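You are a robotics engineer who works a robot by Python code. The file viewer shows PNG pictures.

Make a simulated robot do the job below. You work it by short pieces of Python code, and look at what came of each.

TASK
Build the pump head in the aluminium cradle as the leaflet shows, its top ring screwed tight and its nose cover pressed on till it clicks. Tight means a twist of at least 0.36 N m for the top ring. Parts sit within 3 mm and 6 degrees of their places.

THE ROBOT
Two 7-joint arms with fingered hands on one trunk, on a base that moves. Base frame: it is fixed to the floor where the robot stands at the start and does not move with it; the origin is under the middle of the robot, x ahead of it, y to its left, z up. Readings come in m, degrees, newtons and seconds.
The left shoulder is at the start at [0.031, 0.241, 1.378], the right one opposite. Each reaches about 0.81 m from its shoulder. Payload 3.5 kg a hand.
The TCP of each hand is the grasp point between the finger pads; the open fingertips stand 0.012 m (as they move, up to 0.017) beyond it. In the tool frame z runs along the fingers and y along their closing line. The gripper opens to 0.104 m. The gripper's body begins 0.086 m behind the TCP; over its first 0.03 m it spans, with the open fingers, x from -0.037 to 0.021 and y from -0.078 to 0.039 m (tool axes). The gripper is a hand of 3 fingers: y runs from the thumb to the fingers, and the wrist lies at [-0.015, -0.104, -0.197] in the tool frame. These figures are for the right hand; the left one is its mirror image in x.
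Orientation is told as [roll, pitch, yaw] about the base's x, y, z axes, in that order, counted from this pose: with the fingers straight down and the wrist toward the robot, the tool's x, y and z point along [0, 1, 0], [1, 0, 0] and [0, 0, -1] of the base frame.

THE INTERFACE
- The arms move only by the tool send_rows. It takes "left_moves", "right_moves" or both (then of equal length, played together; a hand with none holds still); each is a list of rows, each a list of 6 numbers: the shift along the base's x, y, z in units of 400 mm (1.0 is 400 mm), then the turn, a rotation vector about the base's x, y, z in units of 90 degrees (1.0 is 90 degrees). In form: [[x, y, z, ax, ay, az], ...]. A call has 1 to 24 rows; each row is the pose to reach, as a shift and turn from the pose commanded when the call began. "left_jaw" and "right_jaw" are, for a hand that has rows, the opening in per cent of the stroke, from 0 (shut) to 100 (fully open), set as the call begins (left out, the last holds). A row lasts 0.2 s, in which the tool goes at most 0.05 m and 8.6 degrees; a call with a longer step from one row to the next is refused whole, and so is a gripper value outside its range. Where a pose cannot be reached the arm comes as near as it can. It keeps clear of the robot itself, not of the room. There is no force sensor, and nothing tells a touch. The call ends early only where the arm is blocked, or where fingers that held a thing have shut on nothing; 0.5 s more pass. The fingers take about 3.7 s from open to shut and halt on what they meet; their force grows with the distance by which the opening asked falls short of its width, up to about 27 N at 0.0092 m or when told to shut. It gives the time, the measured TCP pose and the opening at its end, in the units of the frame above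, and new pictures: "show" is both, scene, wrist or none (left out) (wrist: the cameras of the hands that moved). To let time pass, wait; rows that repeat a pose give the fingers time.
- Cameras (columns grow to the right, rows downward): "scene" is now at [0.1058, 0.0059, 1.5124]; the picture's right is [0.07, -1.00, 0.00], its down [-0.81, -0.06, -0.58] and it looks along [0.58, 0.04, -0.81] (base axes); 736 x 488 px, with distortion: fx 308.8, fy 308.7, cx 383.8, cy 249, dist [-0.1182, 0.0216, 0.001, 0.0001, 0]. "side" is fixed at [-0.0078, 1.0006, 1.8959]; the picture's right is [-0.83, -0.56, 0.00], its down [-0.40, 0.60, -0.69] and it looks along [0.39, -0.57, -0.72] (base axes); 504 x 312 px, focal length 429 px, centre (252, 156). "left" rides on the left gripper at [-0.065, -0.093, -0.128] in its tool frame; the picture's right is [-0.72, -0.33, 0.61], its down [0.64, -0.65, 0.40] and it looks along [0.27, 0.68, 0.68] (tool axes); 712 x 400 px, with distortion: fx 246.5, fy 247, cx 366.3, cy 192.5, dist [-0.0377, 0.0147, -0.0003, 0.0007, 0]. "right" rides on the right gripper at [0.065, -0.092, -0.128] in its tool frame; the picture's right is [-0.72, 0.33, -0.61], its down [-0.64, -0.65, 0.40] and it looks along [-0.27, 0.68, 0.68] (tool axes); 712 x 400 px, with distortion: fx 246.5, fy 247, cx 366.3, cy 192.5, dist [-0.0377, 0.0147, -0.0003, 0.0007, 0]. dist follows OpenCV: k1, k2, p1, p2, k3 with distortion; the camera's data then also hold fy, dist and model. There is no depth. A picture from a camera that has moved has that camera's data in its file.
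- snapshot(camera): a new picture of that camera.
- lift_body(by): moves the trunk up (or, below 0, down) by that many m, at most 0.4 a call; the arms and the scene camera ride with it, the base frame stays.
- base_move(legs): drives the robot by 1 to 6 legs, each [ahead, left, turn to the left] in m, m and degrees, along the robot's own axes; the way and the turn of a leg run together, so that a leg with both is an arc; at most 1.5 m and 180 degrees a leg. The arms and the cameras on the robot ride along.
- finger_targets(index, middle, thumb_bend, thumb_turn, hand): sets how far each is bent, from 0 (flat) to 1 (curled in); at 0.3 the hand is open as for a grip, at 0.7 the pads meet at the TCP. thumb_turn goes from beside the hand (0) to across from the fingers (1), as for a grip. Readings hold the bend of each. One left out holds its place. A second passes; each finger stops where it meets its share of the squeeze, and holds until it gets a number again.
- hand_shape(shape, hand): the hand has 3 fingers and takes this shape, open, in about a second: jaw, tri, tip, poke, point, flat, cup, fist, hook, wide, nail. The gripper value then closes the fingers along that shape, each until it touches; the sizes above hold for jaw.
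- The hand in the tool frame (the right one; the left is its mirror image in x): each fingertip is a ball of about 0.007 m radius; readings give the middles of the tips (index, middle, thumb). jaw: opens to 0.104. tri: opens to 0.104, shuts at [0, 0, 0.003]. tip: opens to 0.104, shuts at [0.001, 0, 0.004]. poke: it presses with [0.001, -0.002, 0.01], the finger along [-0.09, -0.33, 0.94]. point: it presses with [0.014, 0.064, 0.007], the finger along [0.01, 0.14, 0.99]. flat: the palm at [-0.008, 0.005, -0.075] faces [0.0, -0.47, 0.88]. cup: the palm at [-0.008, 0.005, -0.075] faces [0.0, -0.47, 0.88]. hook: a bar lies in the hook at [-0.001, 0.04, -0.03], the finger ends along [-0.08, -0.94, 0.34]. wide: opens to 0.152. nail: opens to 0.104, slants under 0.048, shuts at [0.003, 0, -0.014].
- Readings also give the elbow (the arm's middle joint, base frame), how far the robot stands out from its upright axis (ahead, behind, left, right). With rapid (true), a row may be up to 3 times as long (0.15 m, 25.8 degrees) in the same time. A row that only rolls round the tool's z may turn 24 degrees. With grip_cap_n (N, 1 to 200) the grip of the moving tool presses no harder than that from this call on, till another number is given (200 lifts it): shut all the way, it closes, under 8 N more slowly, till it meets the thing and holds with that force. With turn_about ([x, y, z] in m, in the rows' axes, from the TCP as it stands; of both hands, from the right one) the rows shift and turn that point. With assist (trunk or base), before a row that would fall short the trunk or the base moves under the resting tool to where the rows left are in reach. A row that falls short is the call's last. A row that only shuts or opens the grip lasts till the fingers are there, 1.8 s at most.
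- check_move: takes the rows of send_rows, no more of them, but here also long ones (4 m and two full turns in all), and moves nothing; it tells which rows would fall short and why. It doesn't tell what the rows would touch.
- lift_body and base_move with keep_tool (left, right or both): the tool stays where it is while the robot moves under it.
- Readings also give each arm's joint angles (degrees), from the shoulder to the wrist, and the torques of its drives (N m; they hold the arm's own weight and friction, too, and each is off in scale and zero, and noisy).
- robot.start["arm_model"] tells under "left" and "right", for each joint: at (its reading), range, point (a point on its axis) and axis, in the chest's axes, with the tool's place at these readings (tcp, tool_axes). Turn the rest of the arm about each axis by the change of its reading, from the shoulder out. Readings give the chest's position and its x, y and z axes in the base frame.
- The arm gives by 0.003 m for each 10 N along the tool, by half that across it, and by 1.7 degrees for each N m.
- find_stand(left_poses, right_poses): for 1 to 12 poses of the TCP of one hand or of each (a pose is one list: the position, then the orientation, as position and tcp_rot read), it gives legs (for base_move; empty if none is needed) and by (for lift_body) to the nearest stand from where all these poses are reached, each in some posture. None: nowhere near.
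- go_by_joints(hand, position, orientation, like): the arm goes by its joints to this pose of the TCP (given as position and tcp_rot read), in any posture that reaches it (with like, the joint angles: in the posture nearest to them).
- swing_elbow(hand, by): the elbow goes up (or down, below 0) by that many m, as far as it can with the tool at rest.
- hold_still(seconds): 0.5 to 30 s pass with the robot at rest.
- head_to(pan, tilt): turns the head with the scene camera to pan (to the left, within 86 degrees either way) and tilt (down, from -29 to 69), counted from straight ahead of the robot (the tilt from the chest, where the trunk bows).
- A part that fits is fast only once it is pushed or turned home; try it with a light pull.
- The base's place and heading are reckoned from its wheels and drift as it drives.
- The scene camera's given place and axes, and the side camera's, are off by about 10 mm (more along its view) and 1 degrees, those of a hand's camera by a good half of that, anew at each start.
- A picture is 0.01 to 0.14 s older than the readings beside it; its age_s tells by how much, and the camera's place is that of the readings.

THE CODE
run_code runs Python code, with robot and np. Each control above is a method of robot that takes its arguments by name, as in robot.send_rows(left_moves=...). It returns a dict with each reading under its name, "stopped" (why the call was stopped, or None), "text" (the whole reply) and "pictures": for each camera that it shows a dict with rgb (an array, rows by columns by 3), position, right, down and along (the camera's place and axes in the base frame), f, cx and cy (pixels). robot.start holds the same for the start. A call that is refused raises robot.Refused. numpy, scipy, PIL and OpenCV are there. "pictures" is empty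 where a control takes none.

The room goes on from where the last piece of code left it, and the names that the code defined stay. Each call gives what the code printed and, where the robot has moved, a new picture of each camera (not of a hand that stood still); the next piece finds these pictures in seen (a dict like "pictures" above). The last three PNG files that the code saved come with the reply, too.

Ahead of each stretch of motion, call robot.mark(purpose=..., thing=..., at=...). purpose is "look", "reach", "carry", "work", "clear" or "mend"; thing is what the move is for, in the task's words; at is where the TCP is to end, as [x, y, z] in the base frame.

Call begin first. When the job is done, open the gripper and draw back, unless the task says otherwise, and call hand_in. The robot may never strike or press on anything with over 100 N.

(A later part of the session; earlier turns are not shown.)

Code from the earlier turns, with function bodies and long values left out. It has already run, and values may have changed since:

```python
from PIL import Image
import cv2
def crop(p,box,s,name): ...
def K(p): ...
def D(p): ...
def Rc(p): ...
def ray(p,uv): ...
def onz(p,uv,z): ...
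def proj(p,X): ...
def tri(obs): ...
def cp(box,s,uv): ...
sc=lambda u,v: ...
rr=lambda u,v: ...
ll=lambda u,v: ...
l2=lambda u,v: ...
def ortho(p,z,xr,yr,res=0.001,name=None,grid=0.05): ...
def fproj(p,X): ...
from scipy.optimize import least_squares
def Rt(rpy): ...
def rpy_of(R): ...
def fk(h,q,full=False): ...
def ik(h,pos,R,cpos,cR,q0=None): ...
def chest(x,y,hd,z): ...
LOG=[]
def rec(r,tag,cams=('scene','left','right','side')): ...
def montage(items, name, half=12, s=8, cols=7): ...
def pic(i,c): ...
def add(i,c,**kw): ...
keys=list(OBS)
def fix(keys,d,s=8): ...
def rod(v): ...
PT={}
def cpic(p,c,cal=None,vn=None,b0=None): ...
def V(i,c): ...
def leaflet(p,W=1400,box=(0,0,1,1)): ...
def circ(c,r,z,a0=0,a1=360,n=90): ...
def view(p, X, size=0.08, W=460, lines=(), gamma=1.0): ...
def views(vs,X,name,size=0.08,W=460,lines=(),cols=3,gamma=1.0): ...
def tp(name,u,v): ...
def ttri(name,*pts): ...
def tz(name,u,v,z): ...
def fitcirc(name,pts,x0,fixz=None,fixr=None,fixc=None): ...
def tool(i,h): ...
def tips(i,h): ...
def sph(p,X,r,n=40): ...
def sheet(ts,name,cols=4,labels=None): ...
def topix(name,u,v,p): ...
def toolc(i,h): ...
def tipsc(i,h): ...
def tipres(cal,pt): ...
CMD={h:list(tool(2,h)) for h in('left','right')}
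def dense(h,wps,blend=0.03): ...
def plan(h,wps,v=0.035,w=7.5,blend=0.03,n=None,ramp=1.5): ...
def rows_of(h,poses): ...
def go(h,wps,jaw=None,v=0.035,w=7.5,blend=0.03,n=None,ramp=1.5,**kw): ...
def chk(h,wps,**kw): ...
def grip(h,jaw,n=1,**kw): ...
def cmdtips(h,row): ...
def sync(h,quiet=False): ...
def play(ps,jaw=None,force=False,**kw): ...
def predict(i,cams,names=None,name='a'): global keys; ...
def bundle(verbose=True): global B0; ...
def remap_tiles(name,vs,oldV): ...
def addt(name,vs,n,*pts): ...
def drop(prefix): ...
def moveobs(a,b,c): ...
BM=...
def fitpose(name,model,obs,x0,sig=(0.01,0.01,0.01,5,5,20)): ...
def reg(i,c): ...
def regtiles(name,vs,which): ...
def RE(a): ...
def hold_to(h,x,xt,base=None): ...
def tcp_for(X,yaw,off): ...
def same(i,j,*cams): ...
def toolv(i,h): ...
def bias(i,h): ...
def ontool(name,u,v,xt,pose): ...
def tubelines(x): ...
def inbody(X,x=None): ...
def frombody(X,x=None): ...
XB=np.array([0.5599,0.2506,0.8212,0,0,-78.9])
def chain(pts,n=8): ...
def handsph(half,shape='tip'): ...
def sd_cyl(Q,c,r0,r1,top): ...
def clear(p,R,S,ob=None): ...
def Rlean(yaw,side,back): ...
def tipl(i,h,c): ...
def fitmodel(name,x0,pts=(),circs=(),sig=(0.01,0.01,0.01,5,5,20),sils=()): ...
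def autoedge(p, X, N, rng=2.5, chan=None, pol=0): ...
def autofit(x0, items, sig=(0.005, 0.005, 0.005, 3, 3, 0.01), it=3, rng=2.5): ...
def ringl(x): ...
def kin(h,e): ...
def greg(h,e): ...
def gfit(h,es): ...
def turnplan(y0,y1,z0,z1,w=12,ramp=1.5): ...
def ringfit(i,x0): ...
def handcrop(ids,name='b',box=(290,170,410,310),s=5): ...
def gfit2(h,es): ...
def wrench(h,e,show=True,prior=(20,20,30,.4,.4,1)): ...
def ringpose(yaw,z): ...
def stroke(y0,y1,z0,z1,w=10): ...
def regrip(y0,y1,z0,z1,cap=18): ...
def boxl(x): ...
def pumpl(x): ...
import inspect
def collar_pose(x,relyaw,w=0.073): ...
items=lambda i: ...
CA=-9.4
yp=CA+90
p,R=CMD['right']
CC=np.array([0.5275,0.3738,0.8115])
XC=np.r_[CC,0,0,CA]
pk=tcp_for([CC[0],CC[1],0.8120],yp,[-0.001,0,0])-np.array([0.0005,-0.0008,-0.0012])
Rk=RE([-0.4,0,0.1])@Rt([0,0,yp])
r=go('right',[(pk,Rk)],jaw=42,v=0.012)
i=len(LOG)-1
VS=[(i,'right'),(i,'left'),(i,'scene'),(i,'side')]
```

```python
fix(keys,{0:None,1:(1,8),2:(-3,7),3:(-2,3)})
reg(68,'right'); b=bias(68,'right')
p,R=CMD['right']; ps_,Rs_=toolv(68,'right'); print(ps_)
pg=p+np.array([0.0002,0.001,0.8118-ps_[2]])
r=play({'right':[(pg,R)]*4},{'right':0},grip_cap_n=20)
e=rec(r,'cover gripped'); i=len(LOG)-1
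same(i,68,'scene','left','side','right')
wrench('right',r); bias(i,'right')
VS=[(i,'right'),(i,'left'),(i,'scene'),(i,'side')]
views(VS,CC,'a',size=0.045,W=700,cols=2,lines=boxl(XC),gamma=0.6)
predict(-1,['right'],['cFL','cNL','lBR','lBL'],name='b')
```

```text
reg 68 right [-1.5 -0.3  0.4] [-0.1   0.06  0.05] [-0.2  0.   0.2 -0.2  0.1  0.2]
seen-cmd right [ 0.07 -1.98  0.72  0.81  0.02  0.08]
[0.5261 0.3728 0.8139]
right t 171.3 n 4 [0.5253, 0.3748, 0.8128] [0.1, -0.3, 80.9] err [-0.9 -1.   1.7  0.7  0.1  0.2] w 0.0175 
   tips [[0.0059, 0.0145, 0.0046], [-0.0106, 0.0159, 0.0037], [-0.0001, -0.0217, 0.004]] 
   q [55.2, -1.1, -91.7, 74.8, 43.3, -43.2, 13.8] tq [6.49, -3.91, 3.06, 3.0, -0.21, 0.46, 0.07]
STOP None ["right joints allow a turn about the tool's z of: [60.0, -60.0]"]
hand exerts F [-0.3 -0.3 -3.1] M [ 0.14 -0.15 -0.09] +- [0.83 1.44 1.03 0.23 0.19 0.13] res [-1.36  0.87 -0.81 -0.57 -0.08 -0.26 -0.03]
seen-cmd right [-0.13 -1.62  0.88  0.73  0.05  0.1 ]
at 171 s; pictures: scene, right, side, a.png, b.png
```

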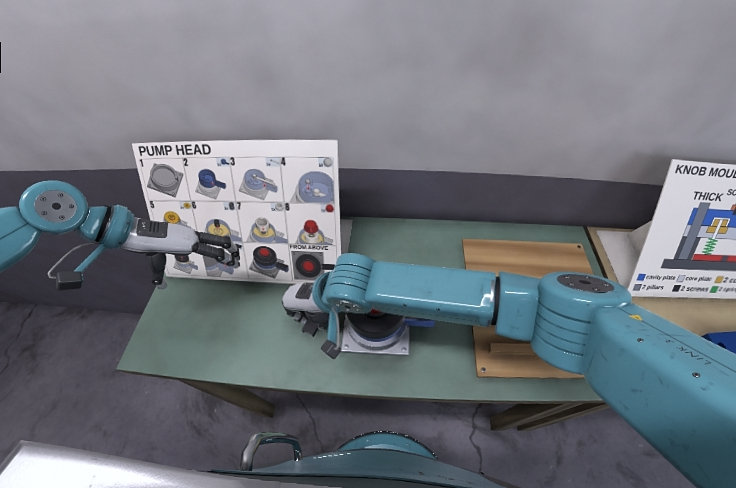

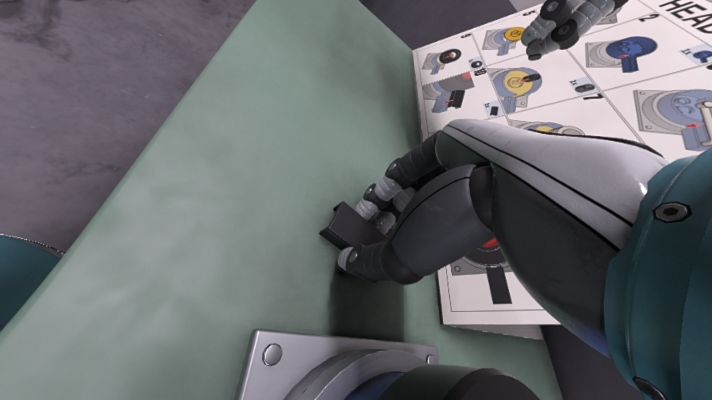

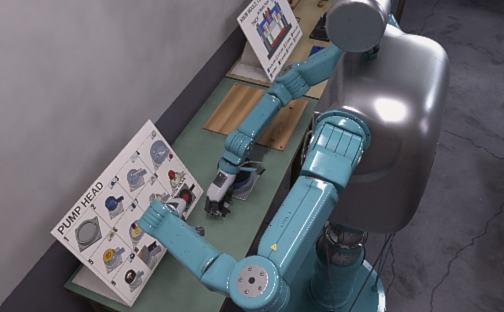

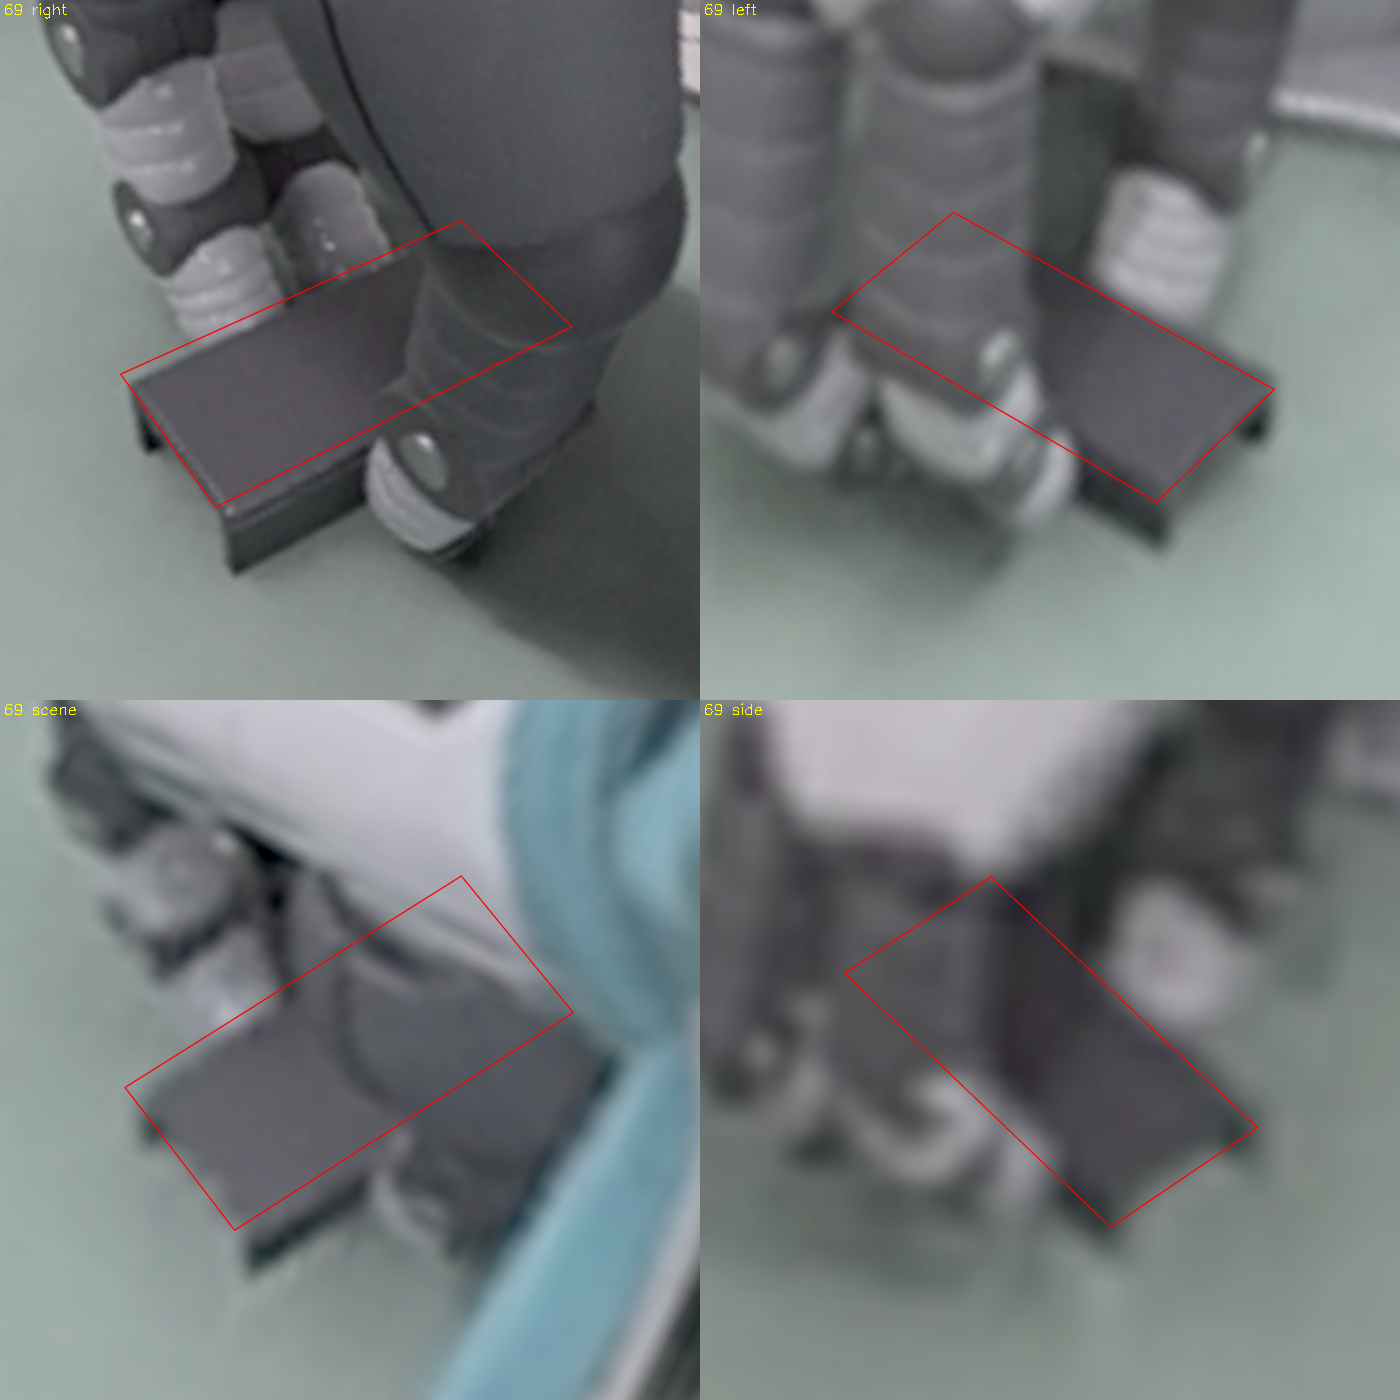

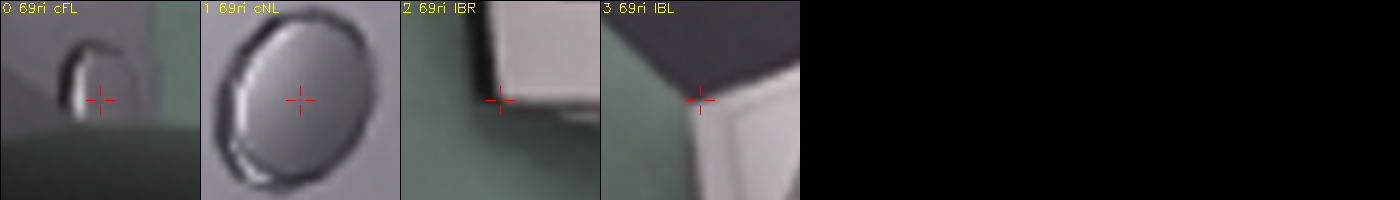

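```python
bias(69,'left')
XN=np.array([0.5599,0.2503,0.8212,0,0,-79.6])
yn=XN[5]+90
pc=frombody((0.089,0,0.023),XN)
ph=tcp_for([pc[0],pc[1],0.864],yn,[-0.0015,-0.001,0])
p,R=CMD['right']
wr=[(np.array([p[0],p[1],0.938]),76),(np.array([ph[0],ph[1],0.938]),yn+3),(ph,yn)]
PR=plan('right',wr,v=0.03,w=7.5,blend=0.02); n=len(PR); print(n,ph)
tip=frombody((-0.043,0,0.0613),XN); hold=tcp_for(tip,-70,[-0.014,0.064,0.007]); print(tip,hold)
k0=6
PL=[tuple(CMD['left'])]*k0+plan('left',[(hold+[0,0.01,0.035],-70),(hold+[0,0,0.012],-70)],n=n-k0,blend=0.02)
for (a,Ra),(b_,Rb) in zip(PR,PL):
    cov=np.array([[sx*0.0266-0.0015,sy*0.0123,0.013] for sx in(-1,1) for sy in (-1,1)]+[[0,-0.03,0.008],[0,0.03,0.005]])@Ra.T+a
    print(a,round(rpy_of(Ra)[2]),'cover min r %.3f z %.3f'%(np.hypot(*(cov[:,:2]-XN[:2]).T).min(),cov[:,2].min()),'left tip',b_+Rb@np.array([-0.014,0.064,0.007]))
print(robot.check_move(left_moves=rows_of('left',PL),right_moves=rows_of('right',PR))['text'])
```

```text
seen-cmd left [ 0.48 -0.11  0.01 -0.24 -0.07  0.6 ]
17 [0.5767 0.1644 0.864 ]
[0.5521 0.2926 0.8825] [0.5434 0.3575 0.8895]
[0.5262 0.3758 0.8205] 80 cover min r 0.103 z 0.807 left tip [0.5352 0.4995 0.933 ]
[0.5262 0.3758 0.8489] 79 cover min r 0.104 z 0.836 left tip [0.5352 0.4995 0.933 ]
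[0.5262 0.3758 0.8772] 78 cover min r 0.104 z 0.864 left tip [0.5352 0.4995 0.933 ]
[0.5262 0.3758 0.9055] 77 cover min r 0.104 z 0.892 left tip [0.5352 0.4995 0.933 ]
[0.5273 0.3712 0.9327] 76 cover min r 0.100 z 0.920 left tip [0.5352 0.4995 0.933 ]
[0.5318 0.3522 0.938 ] 69 cover min r 0.081 z 0.925 left tip [0.5352 0.4995 0.933 ]
[0.5376 0.3283 0.938 ] 62 cover min r 0.054 z 0.925 left tip [0.5359 0.4919 0.9324]
[0.5433 0.3044 0.938 ] 55 cover min r 0.028 z 0.925 left tip [0.5379 0.469  0.9306]
[0.549  0.2805 0.938 ] 48 cover min r 0.003 z 0.925 left tip [0.5399 0.4462 0.9288]
[0.5547 0.2566 0.938 ] 41 cover min r 0.023 z 0.925 left tip [0.5419 0.4235 0.9271]
[0.5604 0.2327 0.938 ] 34 cover min r 0.011 z 0.925 left tip [0.5438 0.4007 0.9253]
[0.5661 0.2087 0.938 ] 27 cover min r 0.015 z 0.925 left tip [0.5457 0.3781 0.9235]
[0.5718 0.1848 0.938 ] 19 cover min r 0.041 z 0.925 left tip [0.5477 0.3555 0.9217]
[0.5761 0.1669 0.9297] 13 cover min r 0.060 z 0.917 left tip [0.5496 0.333  0.9199]
[0.5767 0.1644 0.9018] 12 cover min r 0.063 z 0.889 left tip [0.5512 0.3107 0.9169]
[0.5767 0.1644 0.8734] 11 cover min r 0.064 z 0.860 left tip [0.5521 0.2956 0.9014]
[0.5767 0.1644 0.864 ] 10 cover min r 0.063 z 0.851 left tip [0.5521 0.2926 0.8945]
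every row is in reach
left fingertips at the last pose, as now bent (base frame): [[0.561, 0.294, 0.904], [0.578, 0.298, 0.902], [0.521, 0.42, 0.904]]
right fingertips at the last pose, as now bent (base frame): [[0.589, 0.172, 0.86], [0.593, 0.156, 0.86], [0.555, 0.16, 0.86]]
at 171 s; pictures: scene, side
```

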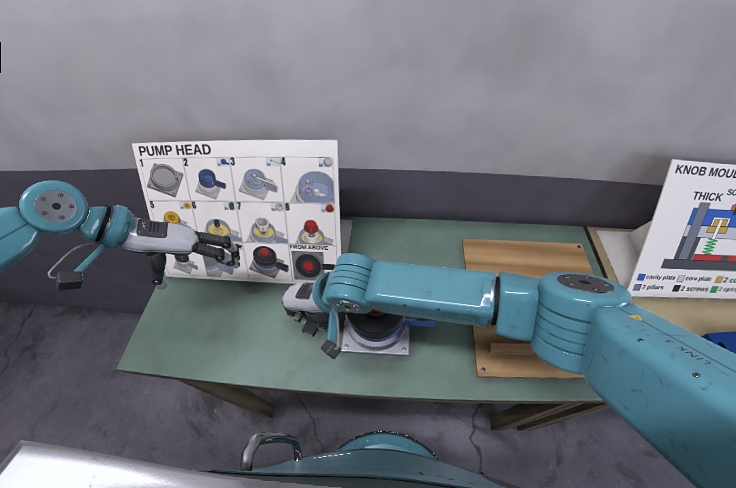

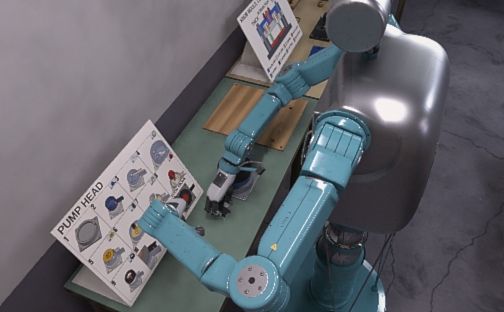

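```python
def leaf(i,c,u0,u1,v0,v1,W=700):
    p=V(i,c); A=PT['lBL'];U=PT['lBR']-A;Vv=PT['lTL']-A
    H=int(W*(v1-v0)*np.linalg.norm(Vv)/((u1-u0)*np.linalg.norm(U)))
    uu,vv=np.meshgrid(np.linspace(u0,u1,W),np.linspace(v1,v0,H))
    X=A+uu[...,None]*U+vv[...,None]*Vv
    uv=fproj(p,X.reshape(-1,3)).reshape(H,W,2).astype(np.float32)
    return cv2.remap(p['rgb'],uv[...,0],uv[...,1],cv2.INTER_CUBIC)
ims=[leaf(69,'left',0,1,0,0.36,1400),leaf(63,'right',0,1,0,0.36,1400),leaf(69,'right',0,1,0,0.36,1400)]
Image.fromarray(np.vstack(ims)).save('a.png')
```

```text
at 171 s; pictures: a.png
```

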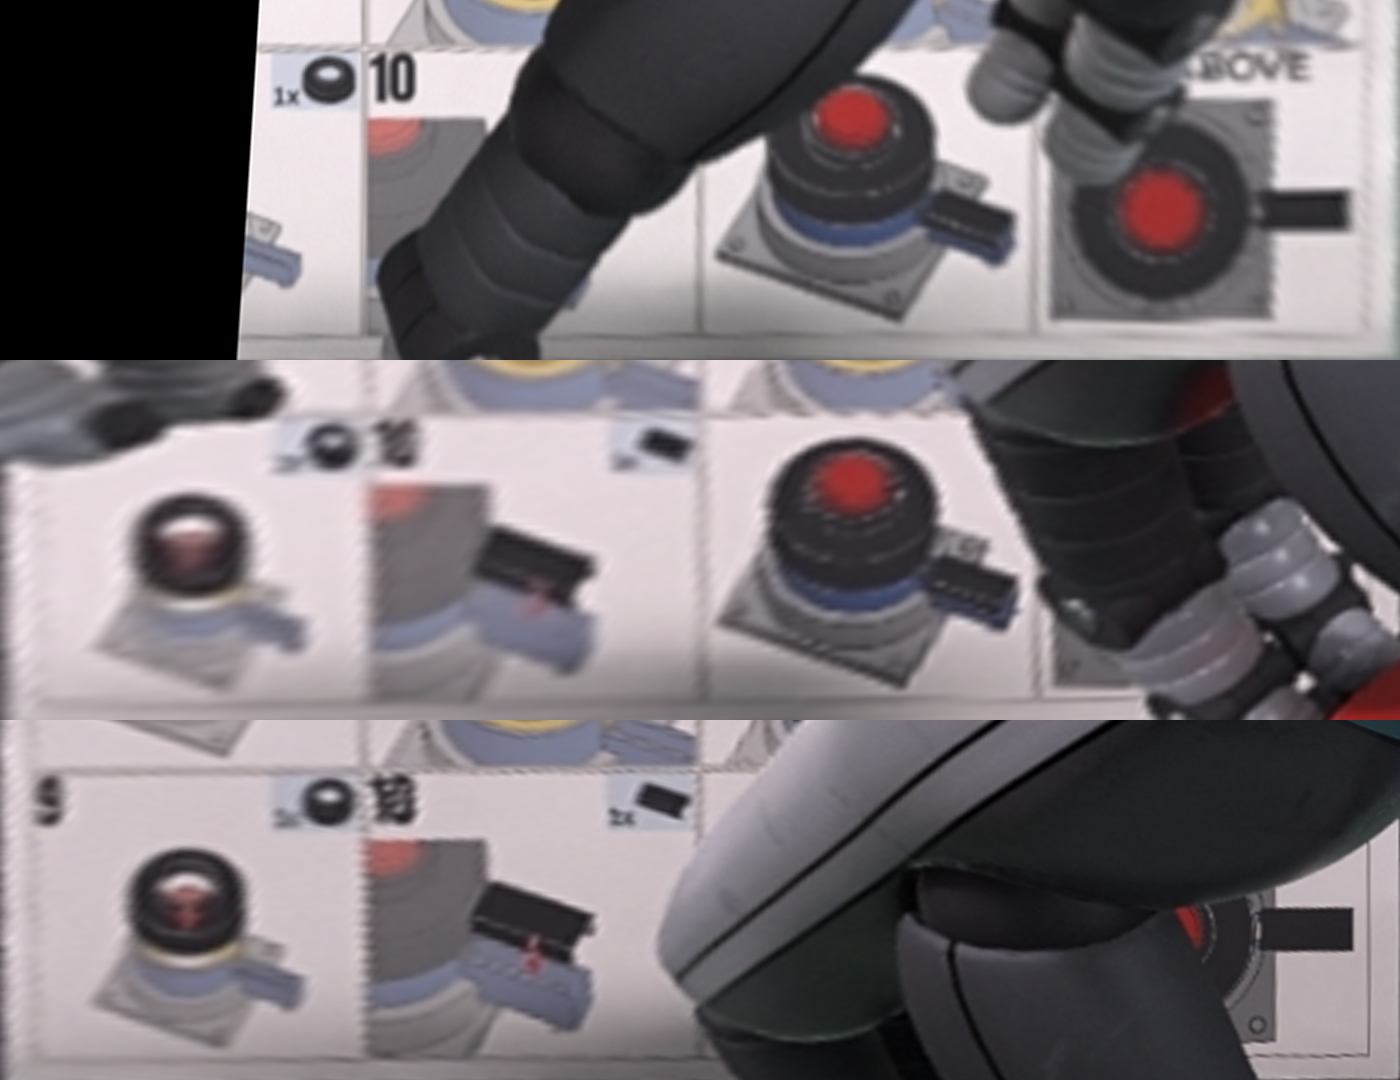

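```python
robot.mark(purpose='reach',thing='top ring (left index to hold the pump head down)',at=[float(v) for v in hold])
r=robot.hand_shape(shape='point',hand='left'); cur=r
print(r['left_fingertips'],r['left_bend'],r['right_fingertips'],r['right_grip_width'])
robot.mark(purpose='carry',thing='nose cover',at=[float(ph[0]),float(ph[1]+0.005),0.848])
r=play({'right':PR,'left':PL})
e=rec(r,'cover over nose'); i=len(LOG)-1
same(i,68,'scene','left','side','right')
wrench('right',r); bias(i,'right'); bias(i,'left')
VS=[(i,'right'),(i,'left'),(i,'scene'),(i,'side')]
views(VS,frombody((0.085,0,0.028),XN),'a',size=0.055,W=700,cols=2,lines=pumpl(XN)[4:],gamma=0.6)
predict(-1,['right','left','scene'],['cFL','cNL','cNR','cFR','lBR','bNL','bFR'],name='b')
```

```text
[[-0.0137, 0.0678, -0.0017], [0.0109, -0.0085, -0.053], [-0.0182, 0.0338, -0.0279]] [0.26, 0.97, 1.0, 0.6] [[0.0072, 0.0126, 0.0053], [-0.0098, 0.0154, 0.0033], [0.0002, -0.0203, 0.0037]] 0.0144
right t 176.7 n 17 [0.5763, 0.1634, 0.8645] [0.2, -0.6, 10.2] err [-0.4 -1.   0.5  0.3 -0.6 -0.2] w 0.0144 
   tips [[0.0087, 0.0136, 0.0052], [-0.0098, 0.0154, 0.0033], [0.0014, -0.0197, 0.0031]] 
   q [44.8, 26.2, -82.0, 117.4, 6.1, -91.7, 83.1] tq [6.01, -0.6, 3.2, 3.96, -0.95, 0.23, 0.12]
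left t 176.7 n 17 [0.5433, 0.3571, 0.9012] [-0.1, -0.2, -69.6] err [-0.1 -0.4 -0.3 -0.2  0.   0.4] w 0.0961 
   tips [[-0.0143, 0.0623, -0.0005], [0.0099, -0.0064, -0.0574], [-0.0178, 0.0308, -0.0264]] 
   q [31.9, 43.3, -42.9, 112.0, 71.1, -68.8, -35.5] tq [9.02, 4.13, 5.32, 2.32, 0.49, 0.57, 0.03]
STOP None ["left joints allow a turn about the tool's z of: [170.0, -130.0]", "right joints allow a turn about the tool's z of: [30.0, -80.0]"]
hand exerts F [-0.2  0.9  0. ] M [-0.13 -0.09 -0.09] +- [0.78 1.14 0.85 0.22 0.16 0.13] res [-0.04 -0.41  0.01  0.06 -0.05  0.04  0.02]
seen-cmd right [-0.67 -0.89  0.26  0.24 -0.44 -0.2 ]
seen-cmd left [ 0.47 -0.35  0.51 -0.09  0.07  0.33]
at 177 s; pictures: scene, right, left, side, a.png, b.png
```

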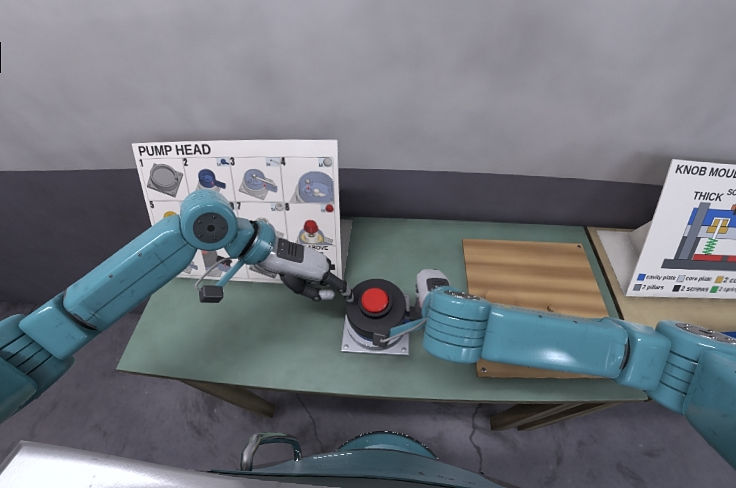

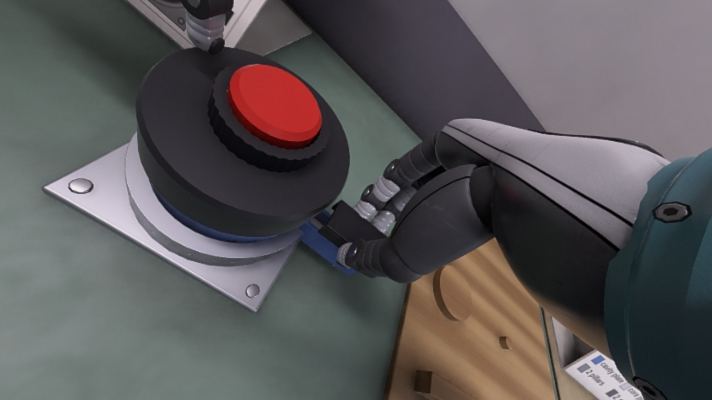

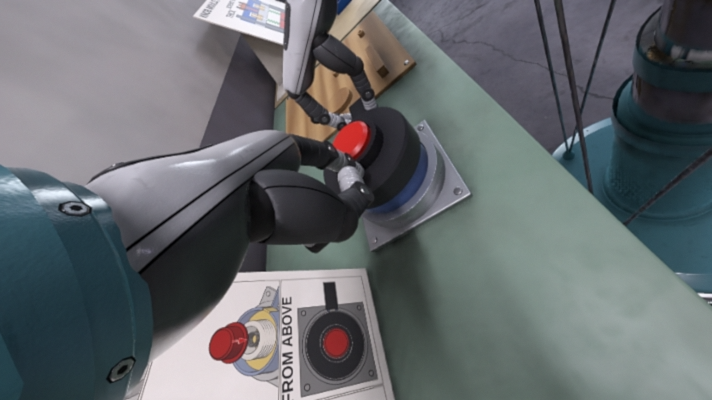

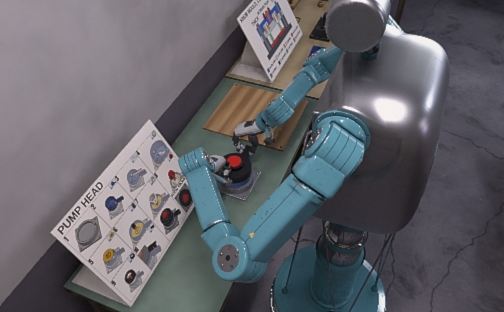

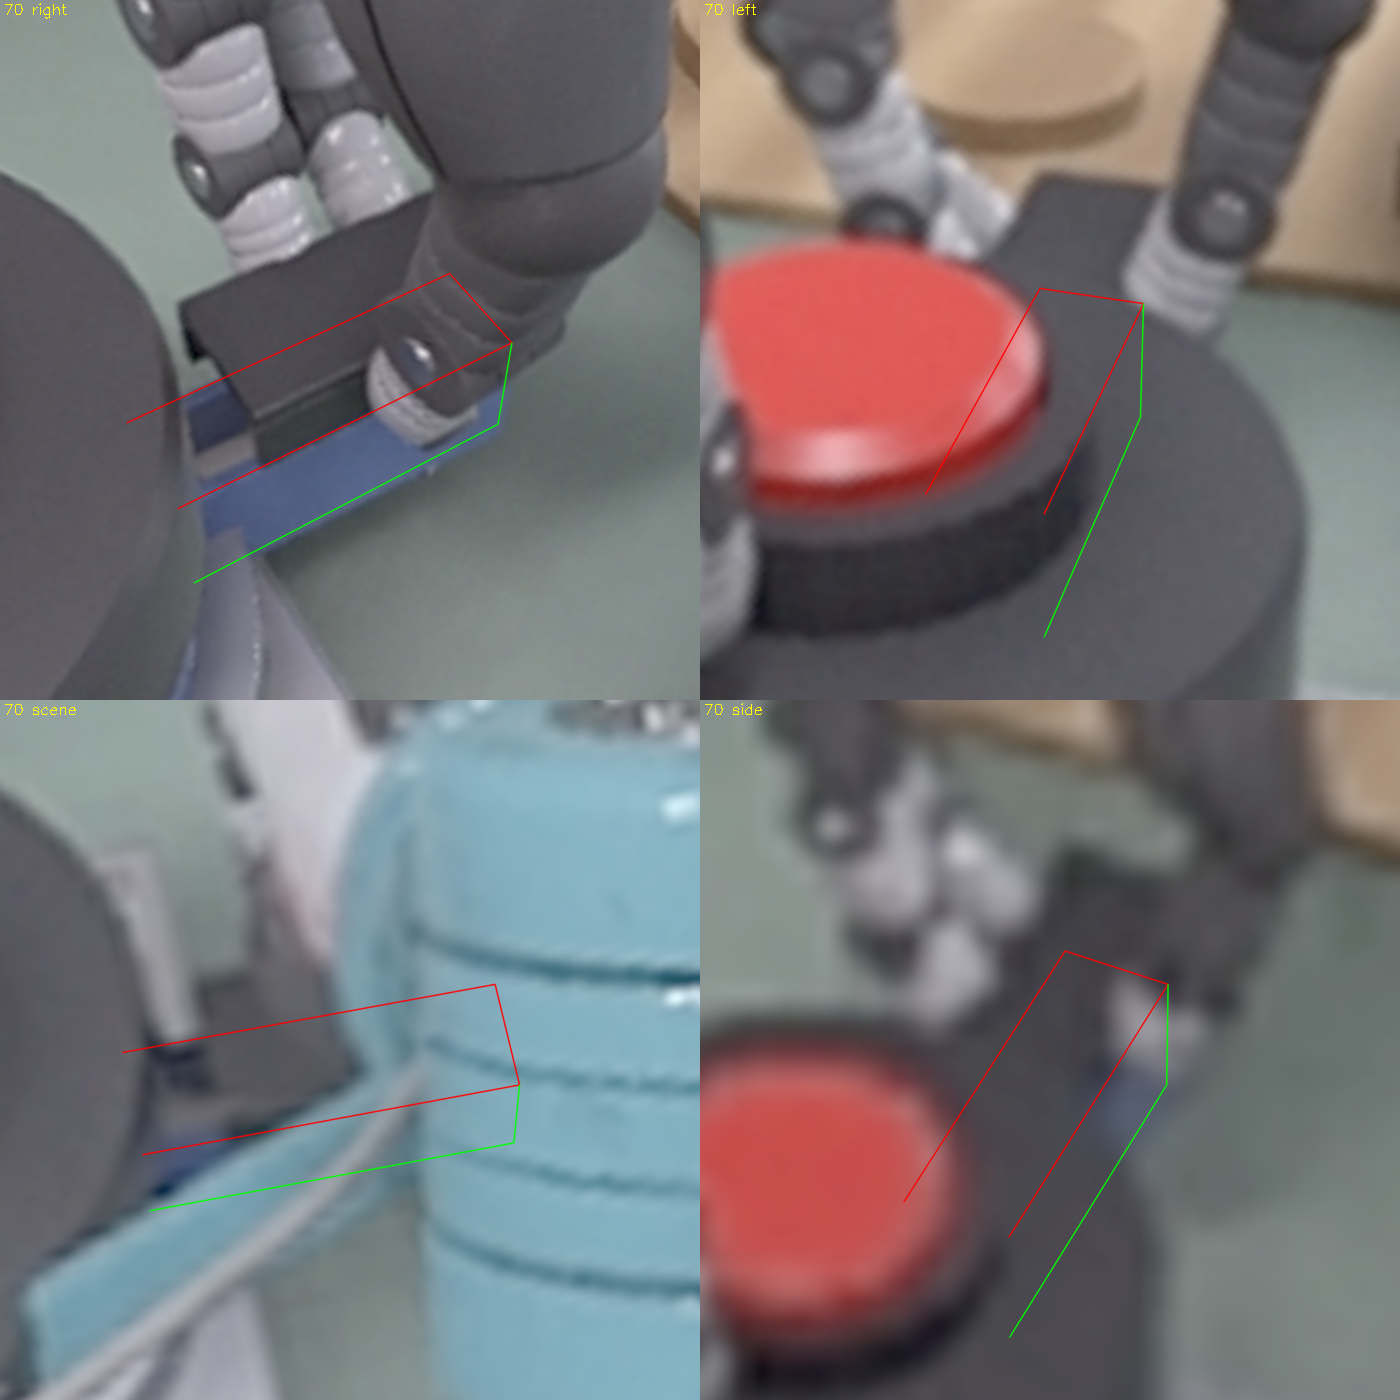

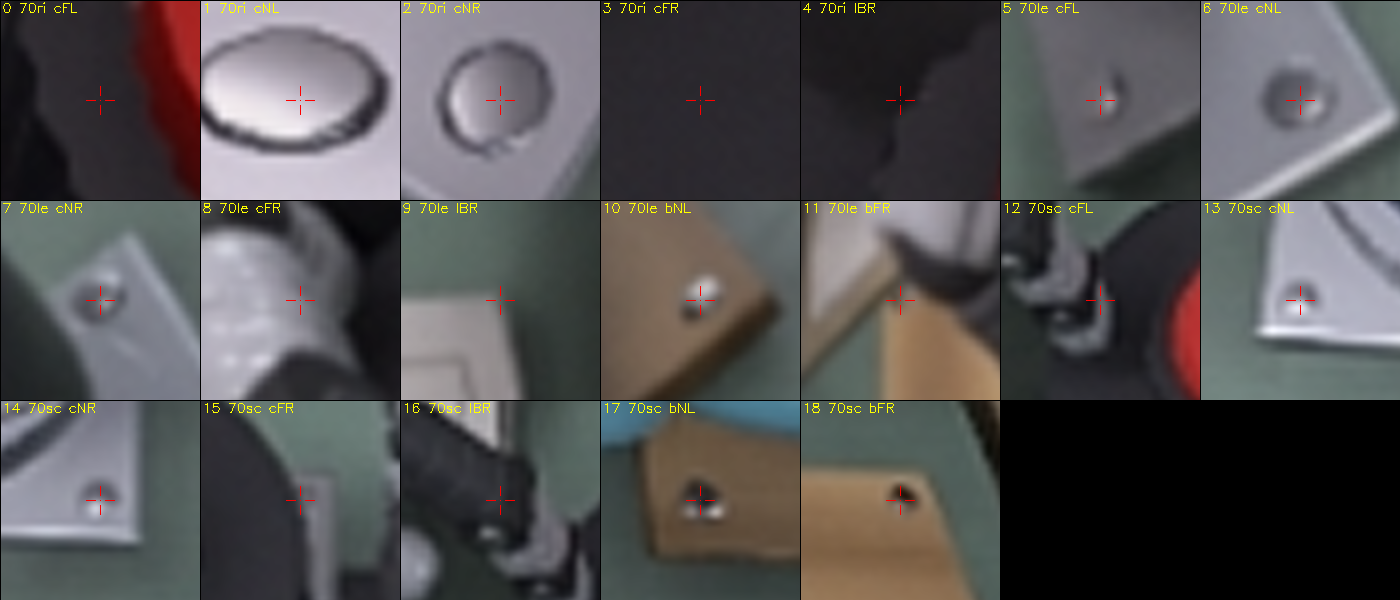

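```python
fix(keys,{0:None,1:(-10,-12),2:(-1,-5),3:None,4:None,5:(1,-4),6:(-2,-2),7:(-1,-4),8:None,9:(1,-4),10:(0,-2),11:None,12:None,15:None,16:None})
for c in ('right','left','scene'): reg(70,c)
bias(70,'right'); bias(70,'left')
VS=[(70,'right'),(70,'left'),(70,'scene'),(67,'scene')]
views(VS,frombody((0.083,0,0.028),XN),'a',size=0.036,W=700,cols=2,gamma=0.55)
views([(70,'right')],frombody((0.080,0,0.026),XN),'c',size=0.036,W=1400,cols=1,gamma=0.5)
```

```text
reg 70 right [-0.5  0.5 -0.7] [-0.04 -0.04  0.05] [ 0.  -0.  -0.1  0. ]
reg 70 left [-0.  -0.1  0.1] [-0.05 -0.04 -0.02] [-0.1  0.   0.1 -0.2  0.1  0.2 -0.1 -0.  -0.1  0. ]
reg 70 scene [ 0.1 -0.  -0. ] [ 0.01  0.01 -0.01] [ 0.  0.  0. -0. -0. -0. -0. -0.]
seen-cmd right [-0.46 -1.42 -0.94  0.31 -0.4  -0.13]
seen-cmd left [ 0.41  0.2   0.74 -0.03  0.06  0.33]
at 177 s; pictures: a.png, c.png
```

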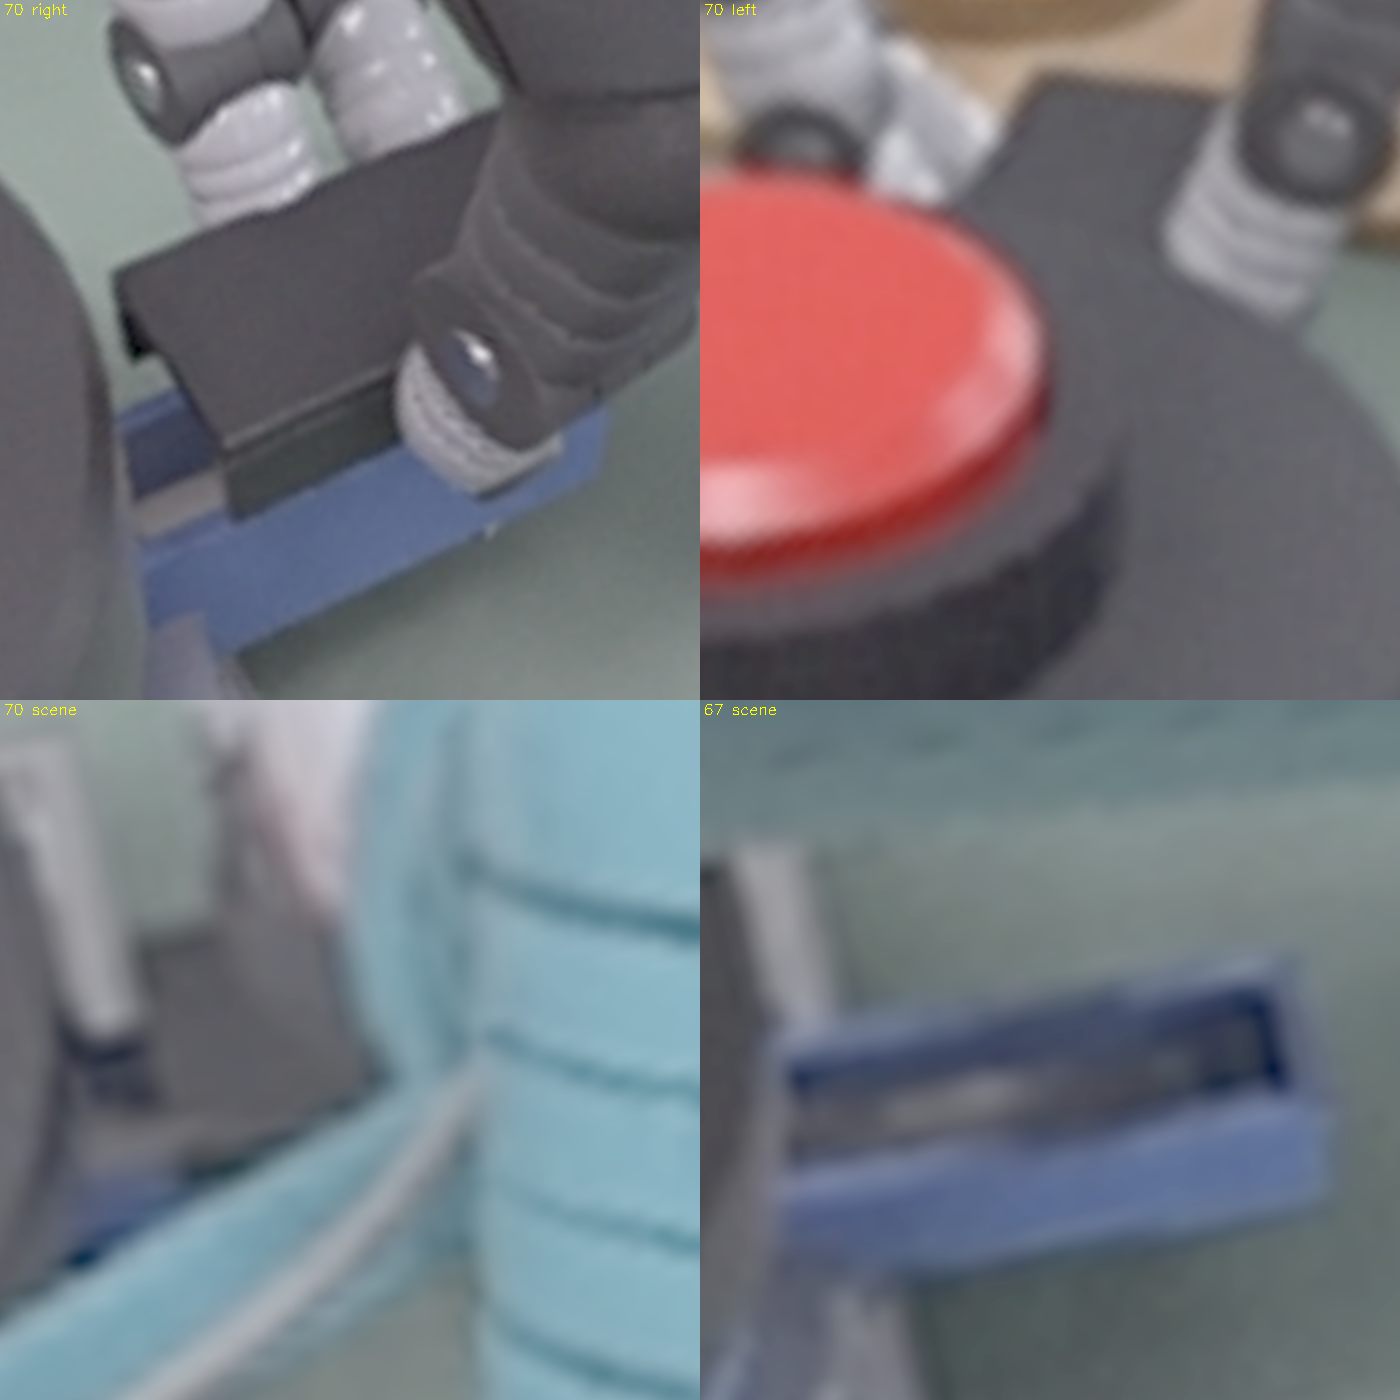

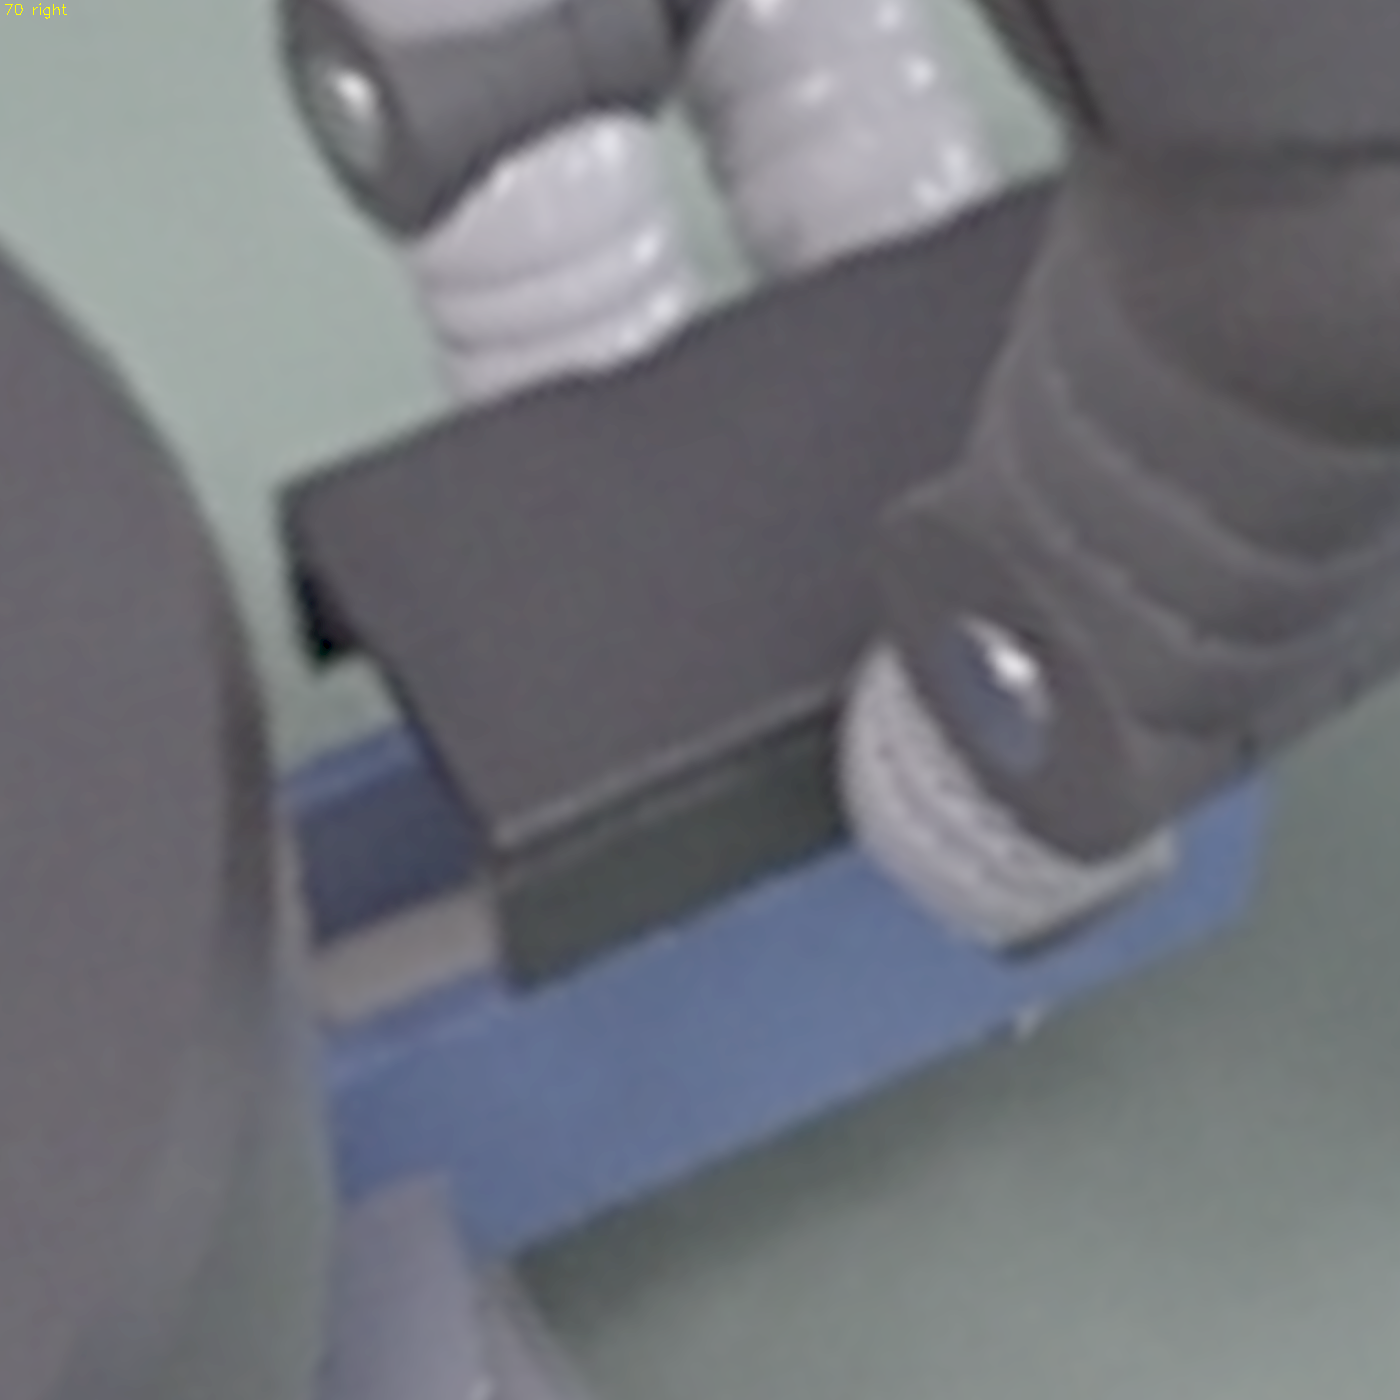

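```python
def fitlines(name,x0,pts=(),lines=(),sig=(0.01,0.01,0.01,3,3,5),circs=()):
    rp=[(np.array(m,float),)+ray(*tp(name,*uv)) for m,uvs in pts for uv in uvs]
    rl=[(np.array(m,float),np.eye(3)[ax])+ray(*tp(name,*uv)) for m,ax,uvs in lines for uv in uvs]; x0=np.array(x0,float)
    def f(x):
        R=RE(x[3:]); out=[]
        for m,a,o,d in rl:
            n=np.cross(d,R@a); out.append((x[:3]+R@m-o)@n/np.linalg.norm(n))
        for m,o,d in rp: out+=list(np.cross(x[:3]+R@m-o,d))
        return np.r_[np.array(out)/0.0004,(x-x0)/np.array(sig)]
    s=least_squares(f,x0,x_scale=[.001]*3+[1]*3); cov=np.linalg.inv(s.jac.T@s.jac)
    return s.x,(s.fun[:-6]*0.4).round(1),np.sqrt(np.diag(cov))
ca,cb,chh=0.0266,0.0121,0.0115
def coverl(x):
    T=lambda Q:np.array(Q)@RE(x[3:]).T+x[:3]; a,b,h=ca,cb,chh
    return [T([(-a,-b,0),(a,-b,0),(a,b,0),(-a,b,0),(-a,-b,0)]),T([(-a,-b,0),(-a,-b,-h),(a,-b,-h),(a,-b,0)]),T([(-a,b,0),(-a,b,-h),(-a,b-0.0025,-h)])]
xc0=np.r_[frombody((0.09,0,0.040),XN),0,0,XN[5]]
xc,res,sd=fitlines('a',xc0,pts=[((-ca,cb,0),[(110,272),(130,938)]),((-ca,-cb,0),[(220,450),(180,1165)]),((-ca,-cb,-chh),[(238,523)]),((-ca,cb-0.0025,-chh),[(133,364)]),((ca,cb,0),[(1036,72)])],
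  lines=[((0,cb,0),0,[(200,232),(490,113),(960,195)]),((0,-cb,-chh),0,[(300,493),(400,447)]),((0,-cb,0),0,[(300,412),(390,371)]),((ca,0,0),1,[(1220,92)])])
print(xc,res,sd)
xn,res,sd=fitlines('a',XN,pts=[(BM['nf'],[(1303,945)]),(BM['nn'],[(1335,1105)]),(BM['nb'],[(1325,1197),(601,478)])],
  lines=[((0,-0.009,0.023),0,[(150,564),(225,531)]),((0,0.009,0.023),0,[(120,414),(175,387),(850,1015)]),((0,-0.009,0),0,[(240,651),(590,482),(900,1275)]),((0.1105,-0.009,0),2,[(609,410)])],sig=(0.001,0.001,0.0007,0.2,0.2,3))
print(xn,res,sd)
print('cover in nose frame',inbody(xc[:3],xn))
p70,R70=toolv(70,'right'); print('cover in tool',(xc[:3]-p70)@R70)
p69,R69=toolv(69,'right'); print('on table',(CC-p69)@R69, rpy_of(R69),rpy_of(R70))
views(VS,frombody((0.083,0,0.028),XN),'c',size=0.036,W=700,cols=2,gamma=0.55,lines=coverl(xc)+pumpl(xn)[4:])
```

```text
[  0.5741   0.1625   0.8634   0.0193  -0.1765 -78.7759] [ 0.2 -0.3  0.5 -0.2 -0.5  0.4  0.2 -0.2 -0.1 -0.1 -0.  -0.2 -0.2 -0.1  0.7 -0.3  0.5 -0.5  1.  -0.2 -0.   0.2 -0.1 -0.  -0.1 -0.   0.2  0.   0.1] [0.0004 0.0002 0.0005 0.8184 0.8107 0.5095]
[  0.5604   0.2496   0.8204  -0.1763   0.1583 -80.2053] [-0.2 -0.3 -0.1  0.2  1.7 -0.9 -1.1 -0.4  0.1 -0.2 -1.3 -0.   0.  -0.6  0.   0.  -0.3  0.   0.3  1.2 -0.3] [0.0005 0.0002 0.0005 0.1937 0.1871 0.2853]
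cover in nose frame [ 0.088  -0.0014  0.0432]
cover in tool [-0.0001 -0.0022 -0.0003]
on table [-0.0015 -0.0001  0.0005] [ 0.1044 -0.3194 80.803 ] [ 0.236  -0.4503 10.2706]
at 177 s; pictures: c.png
```

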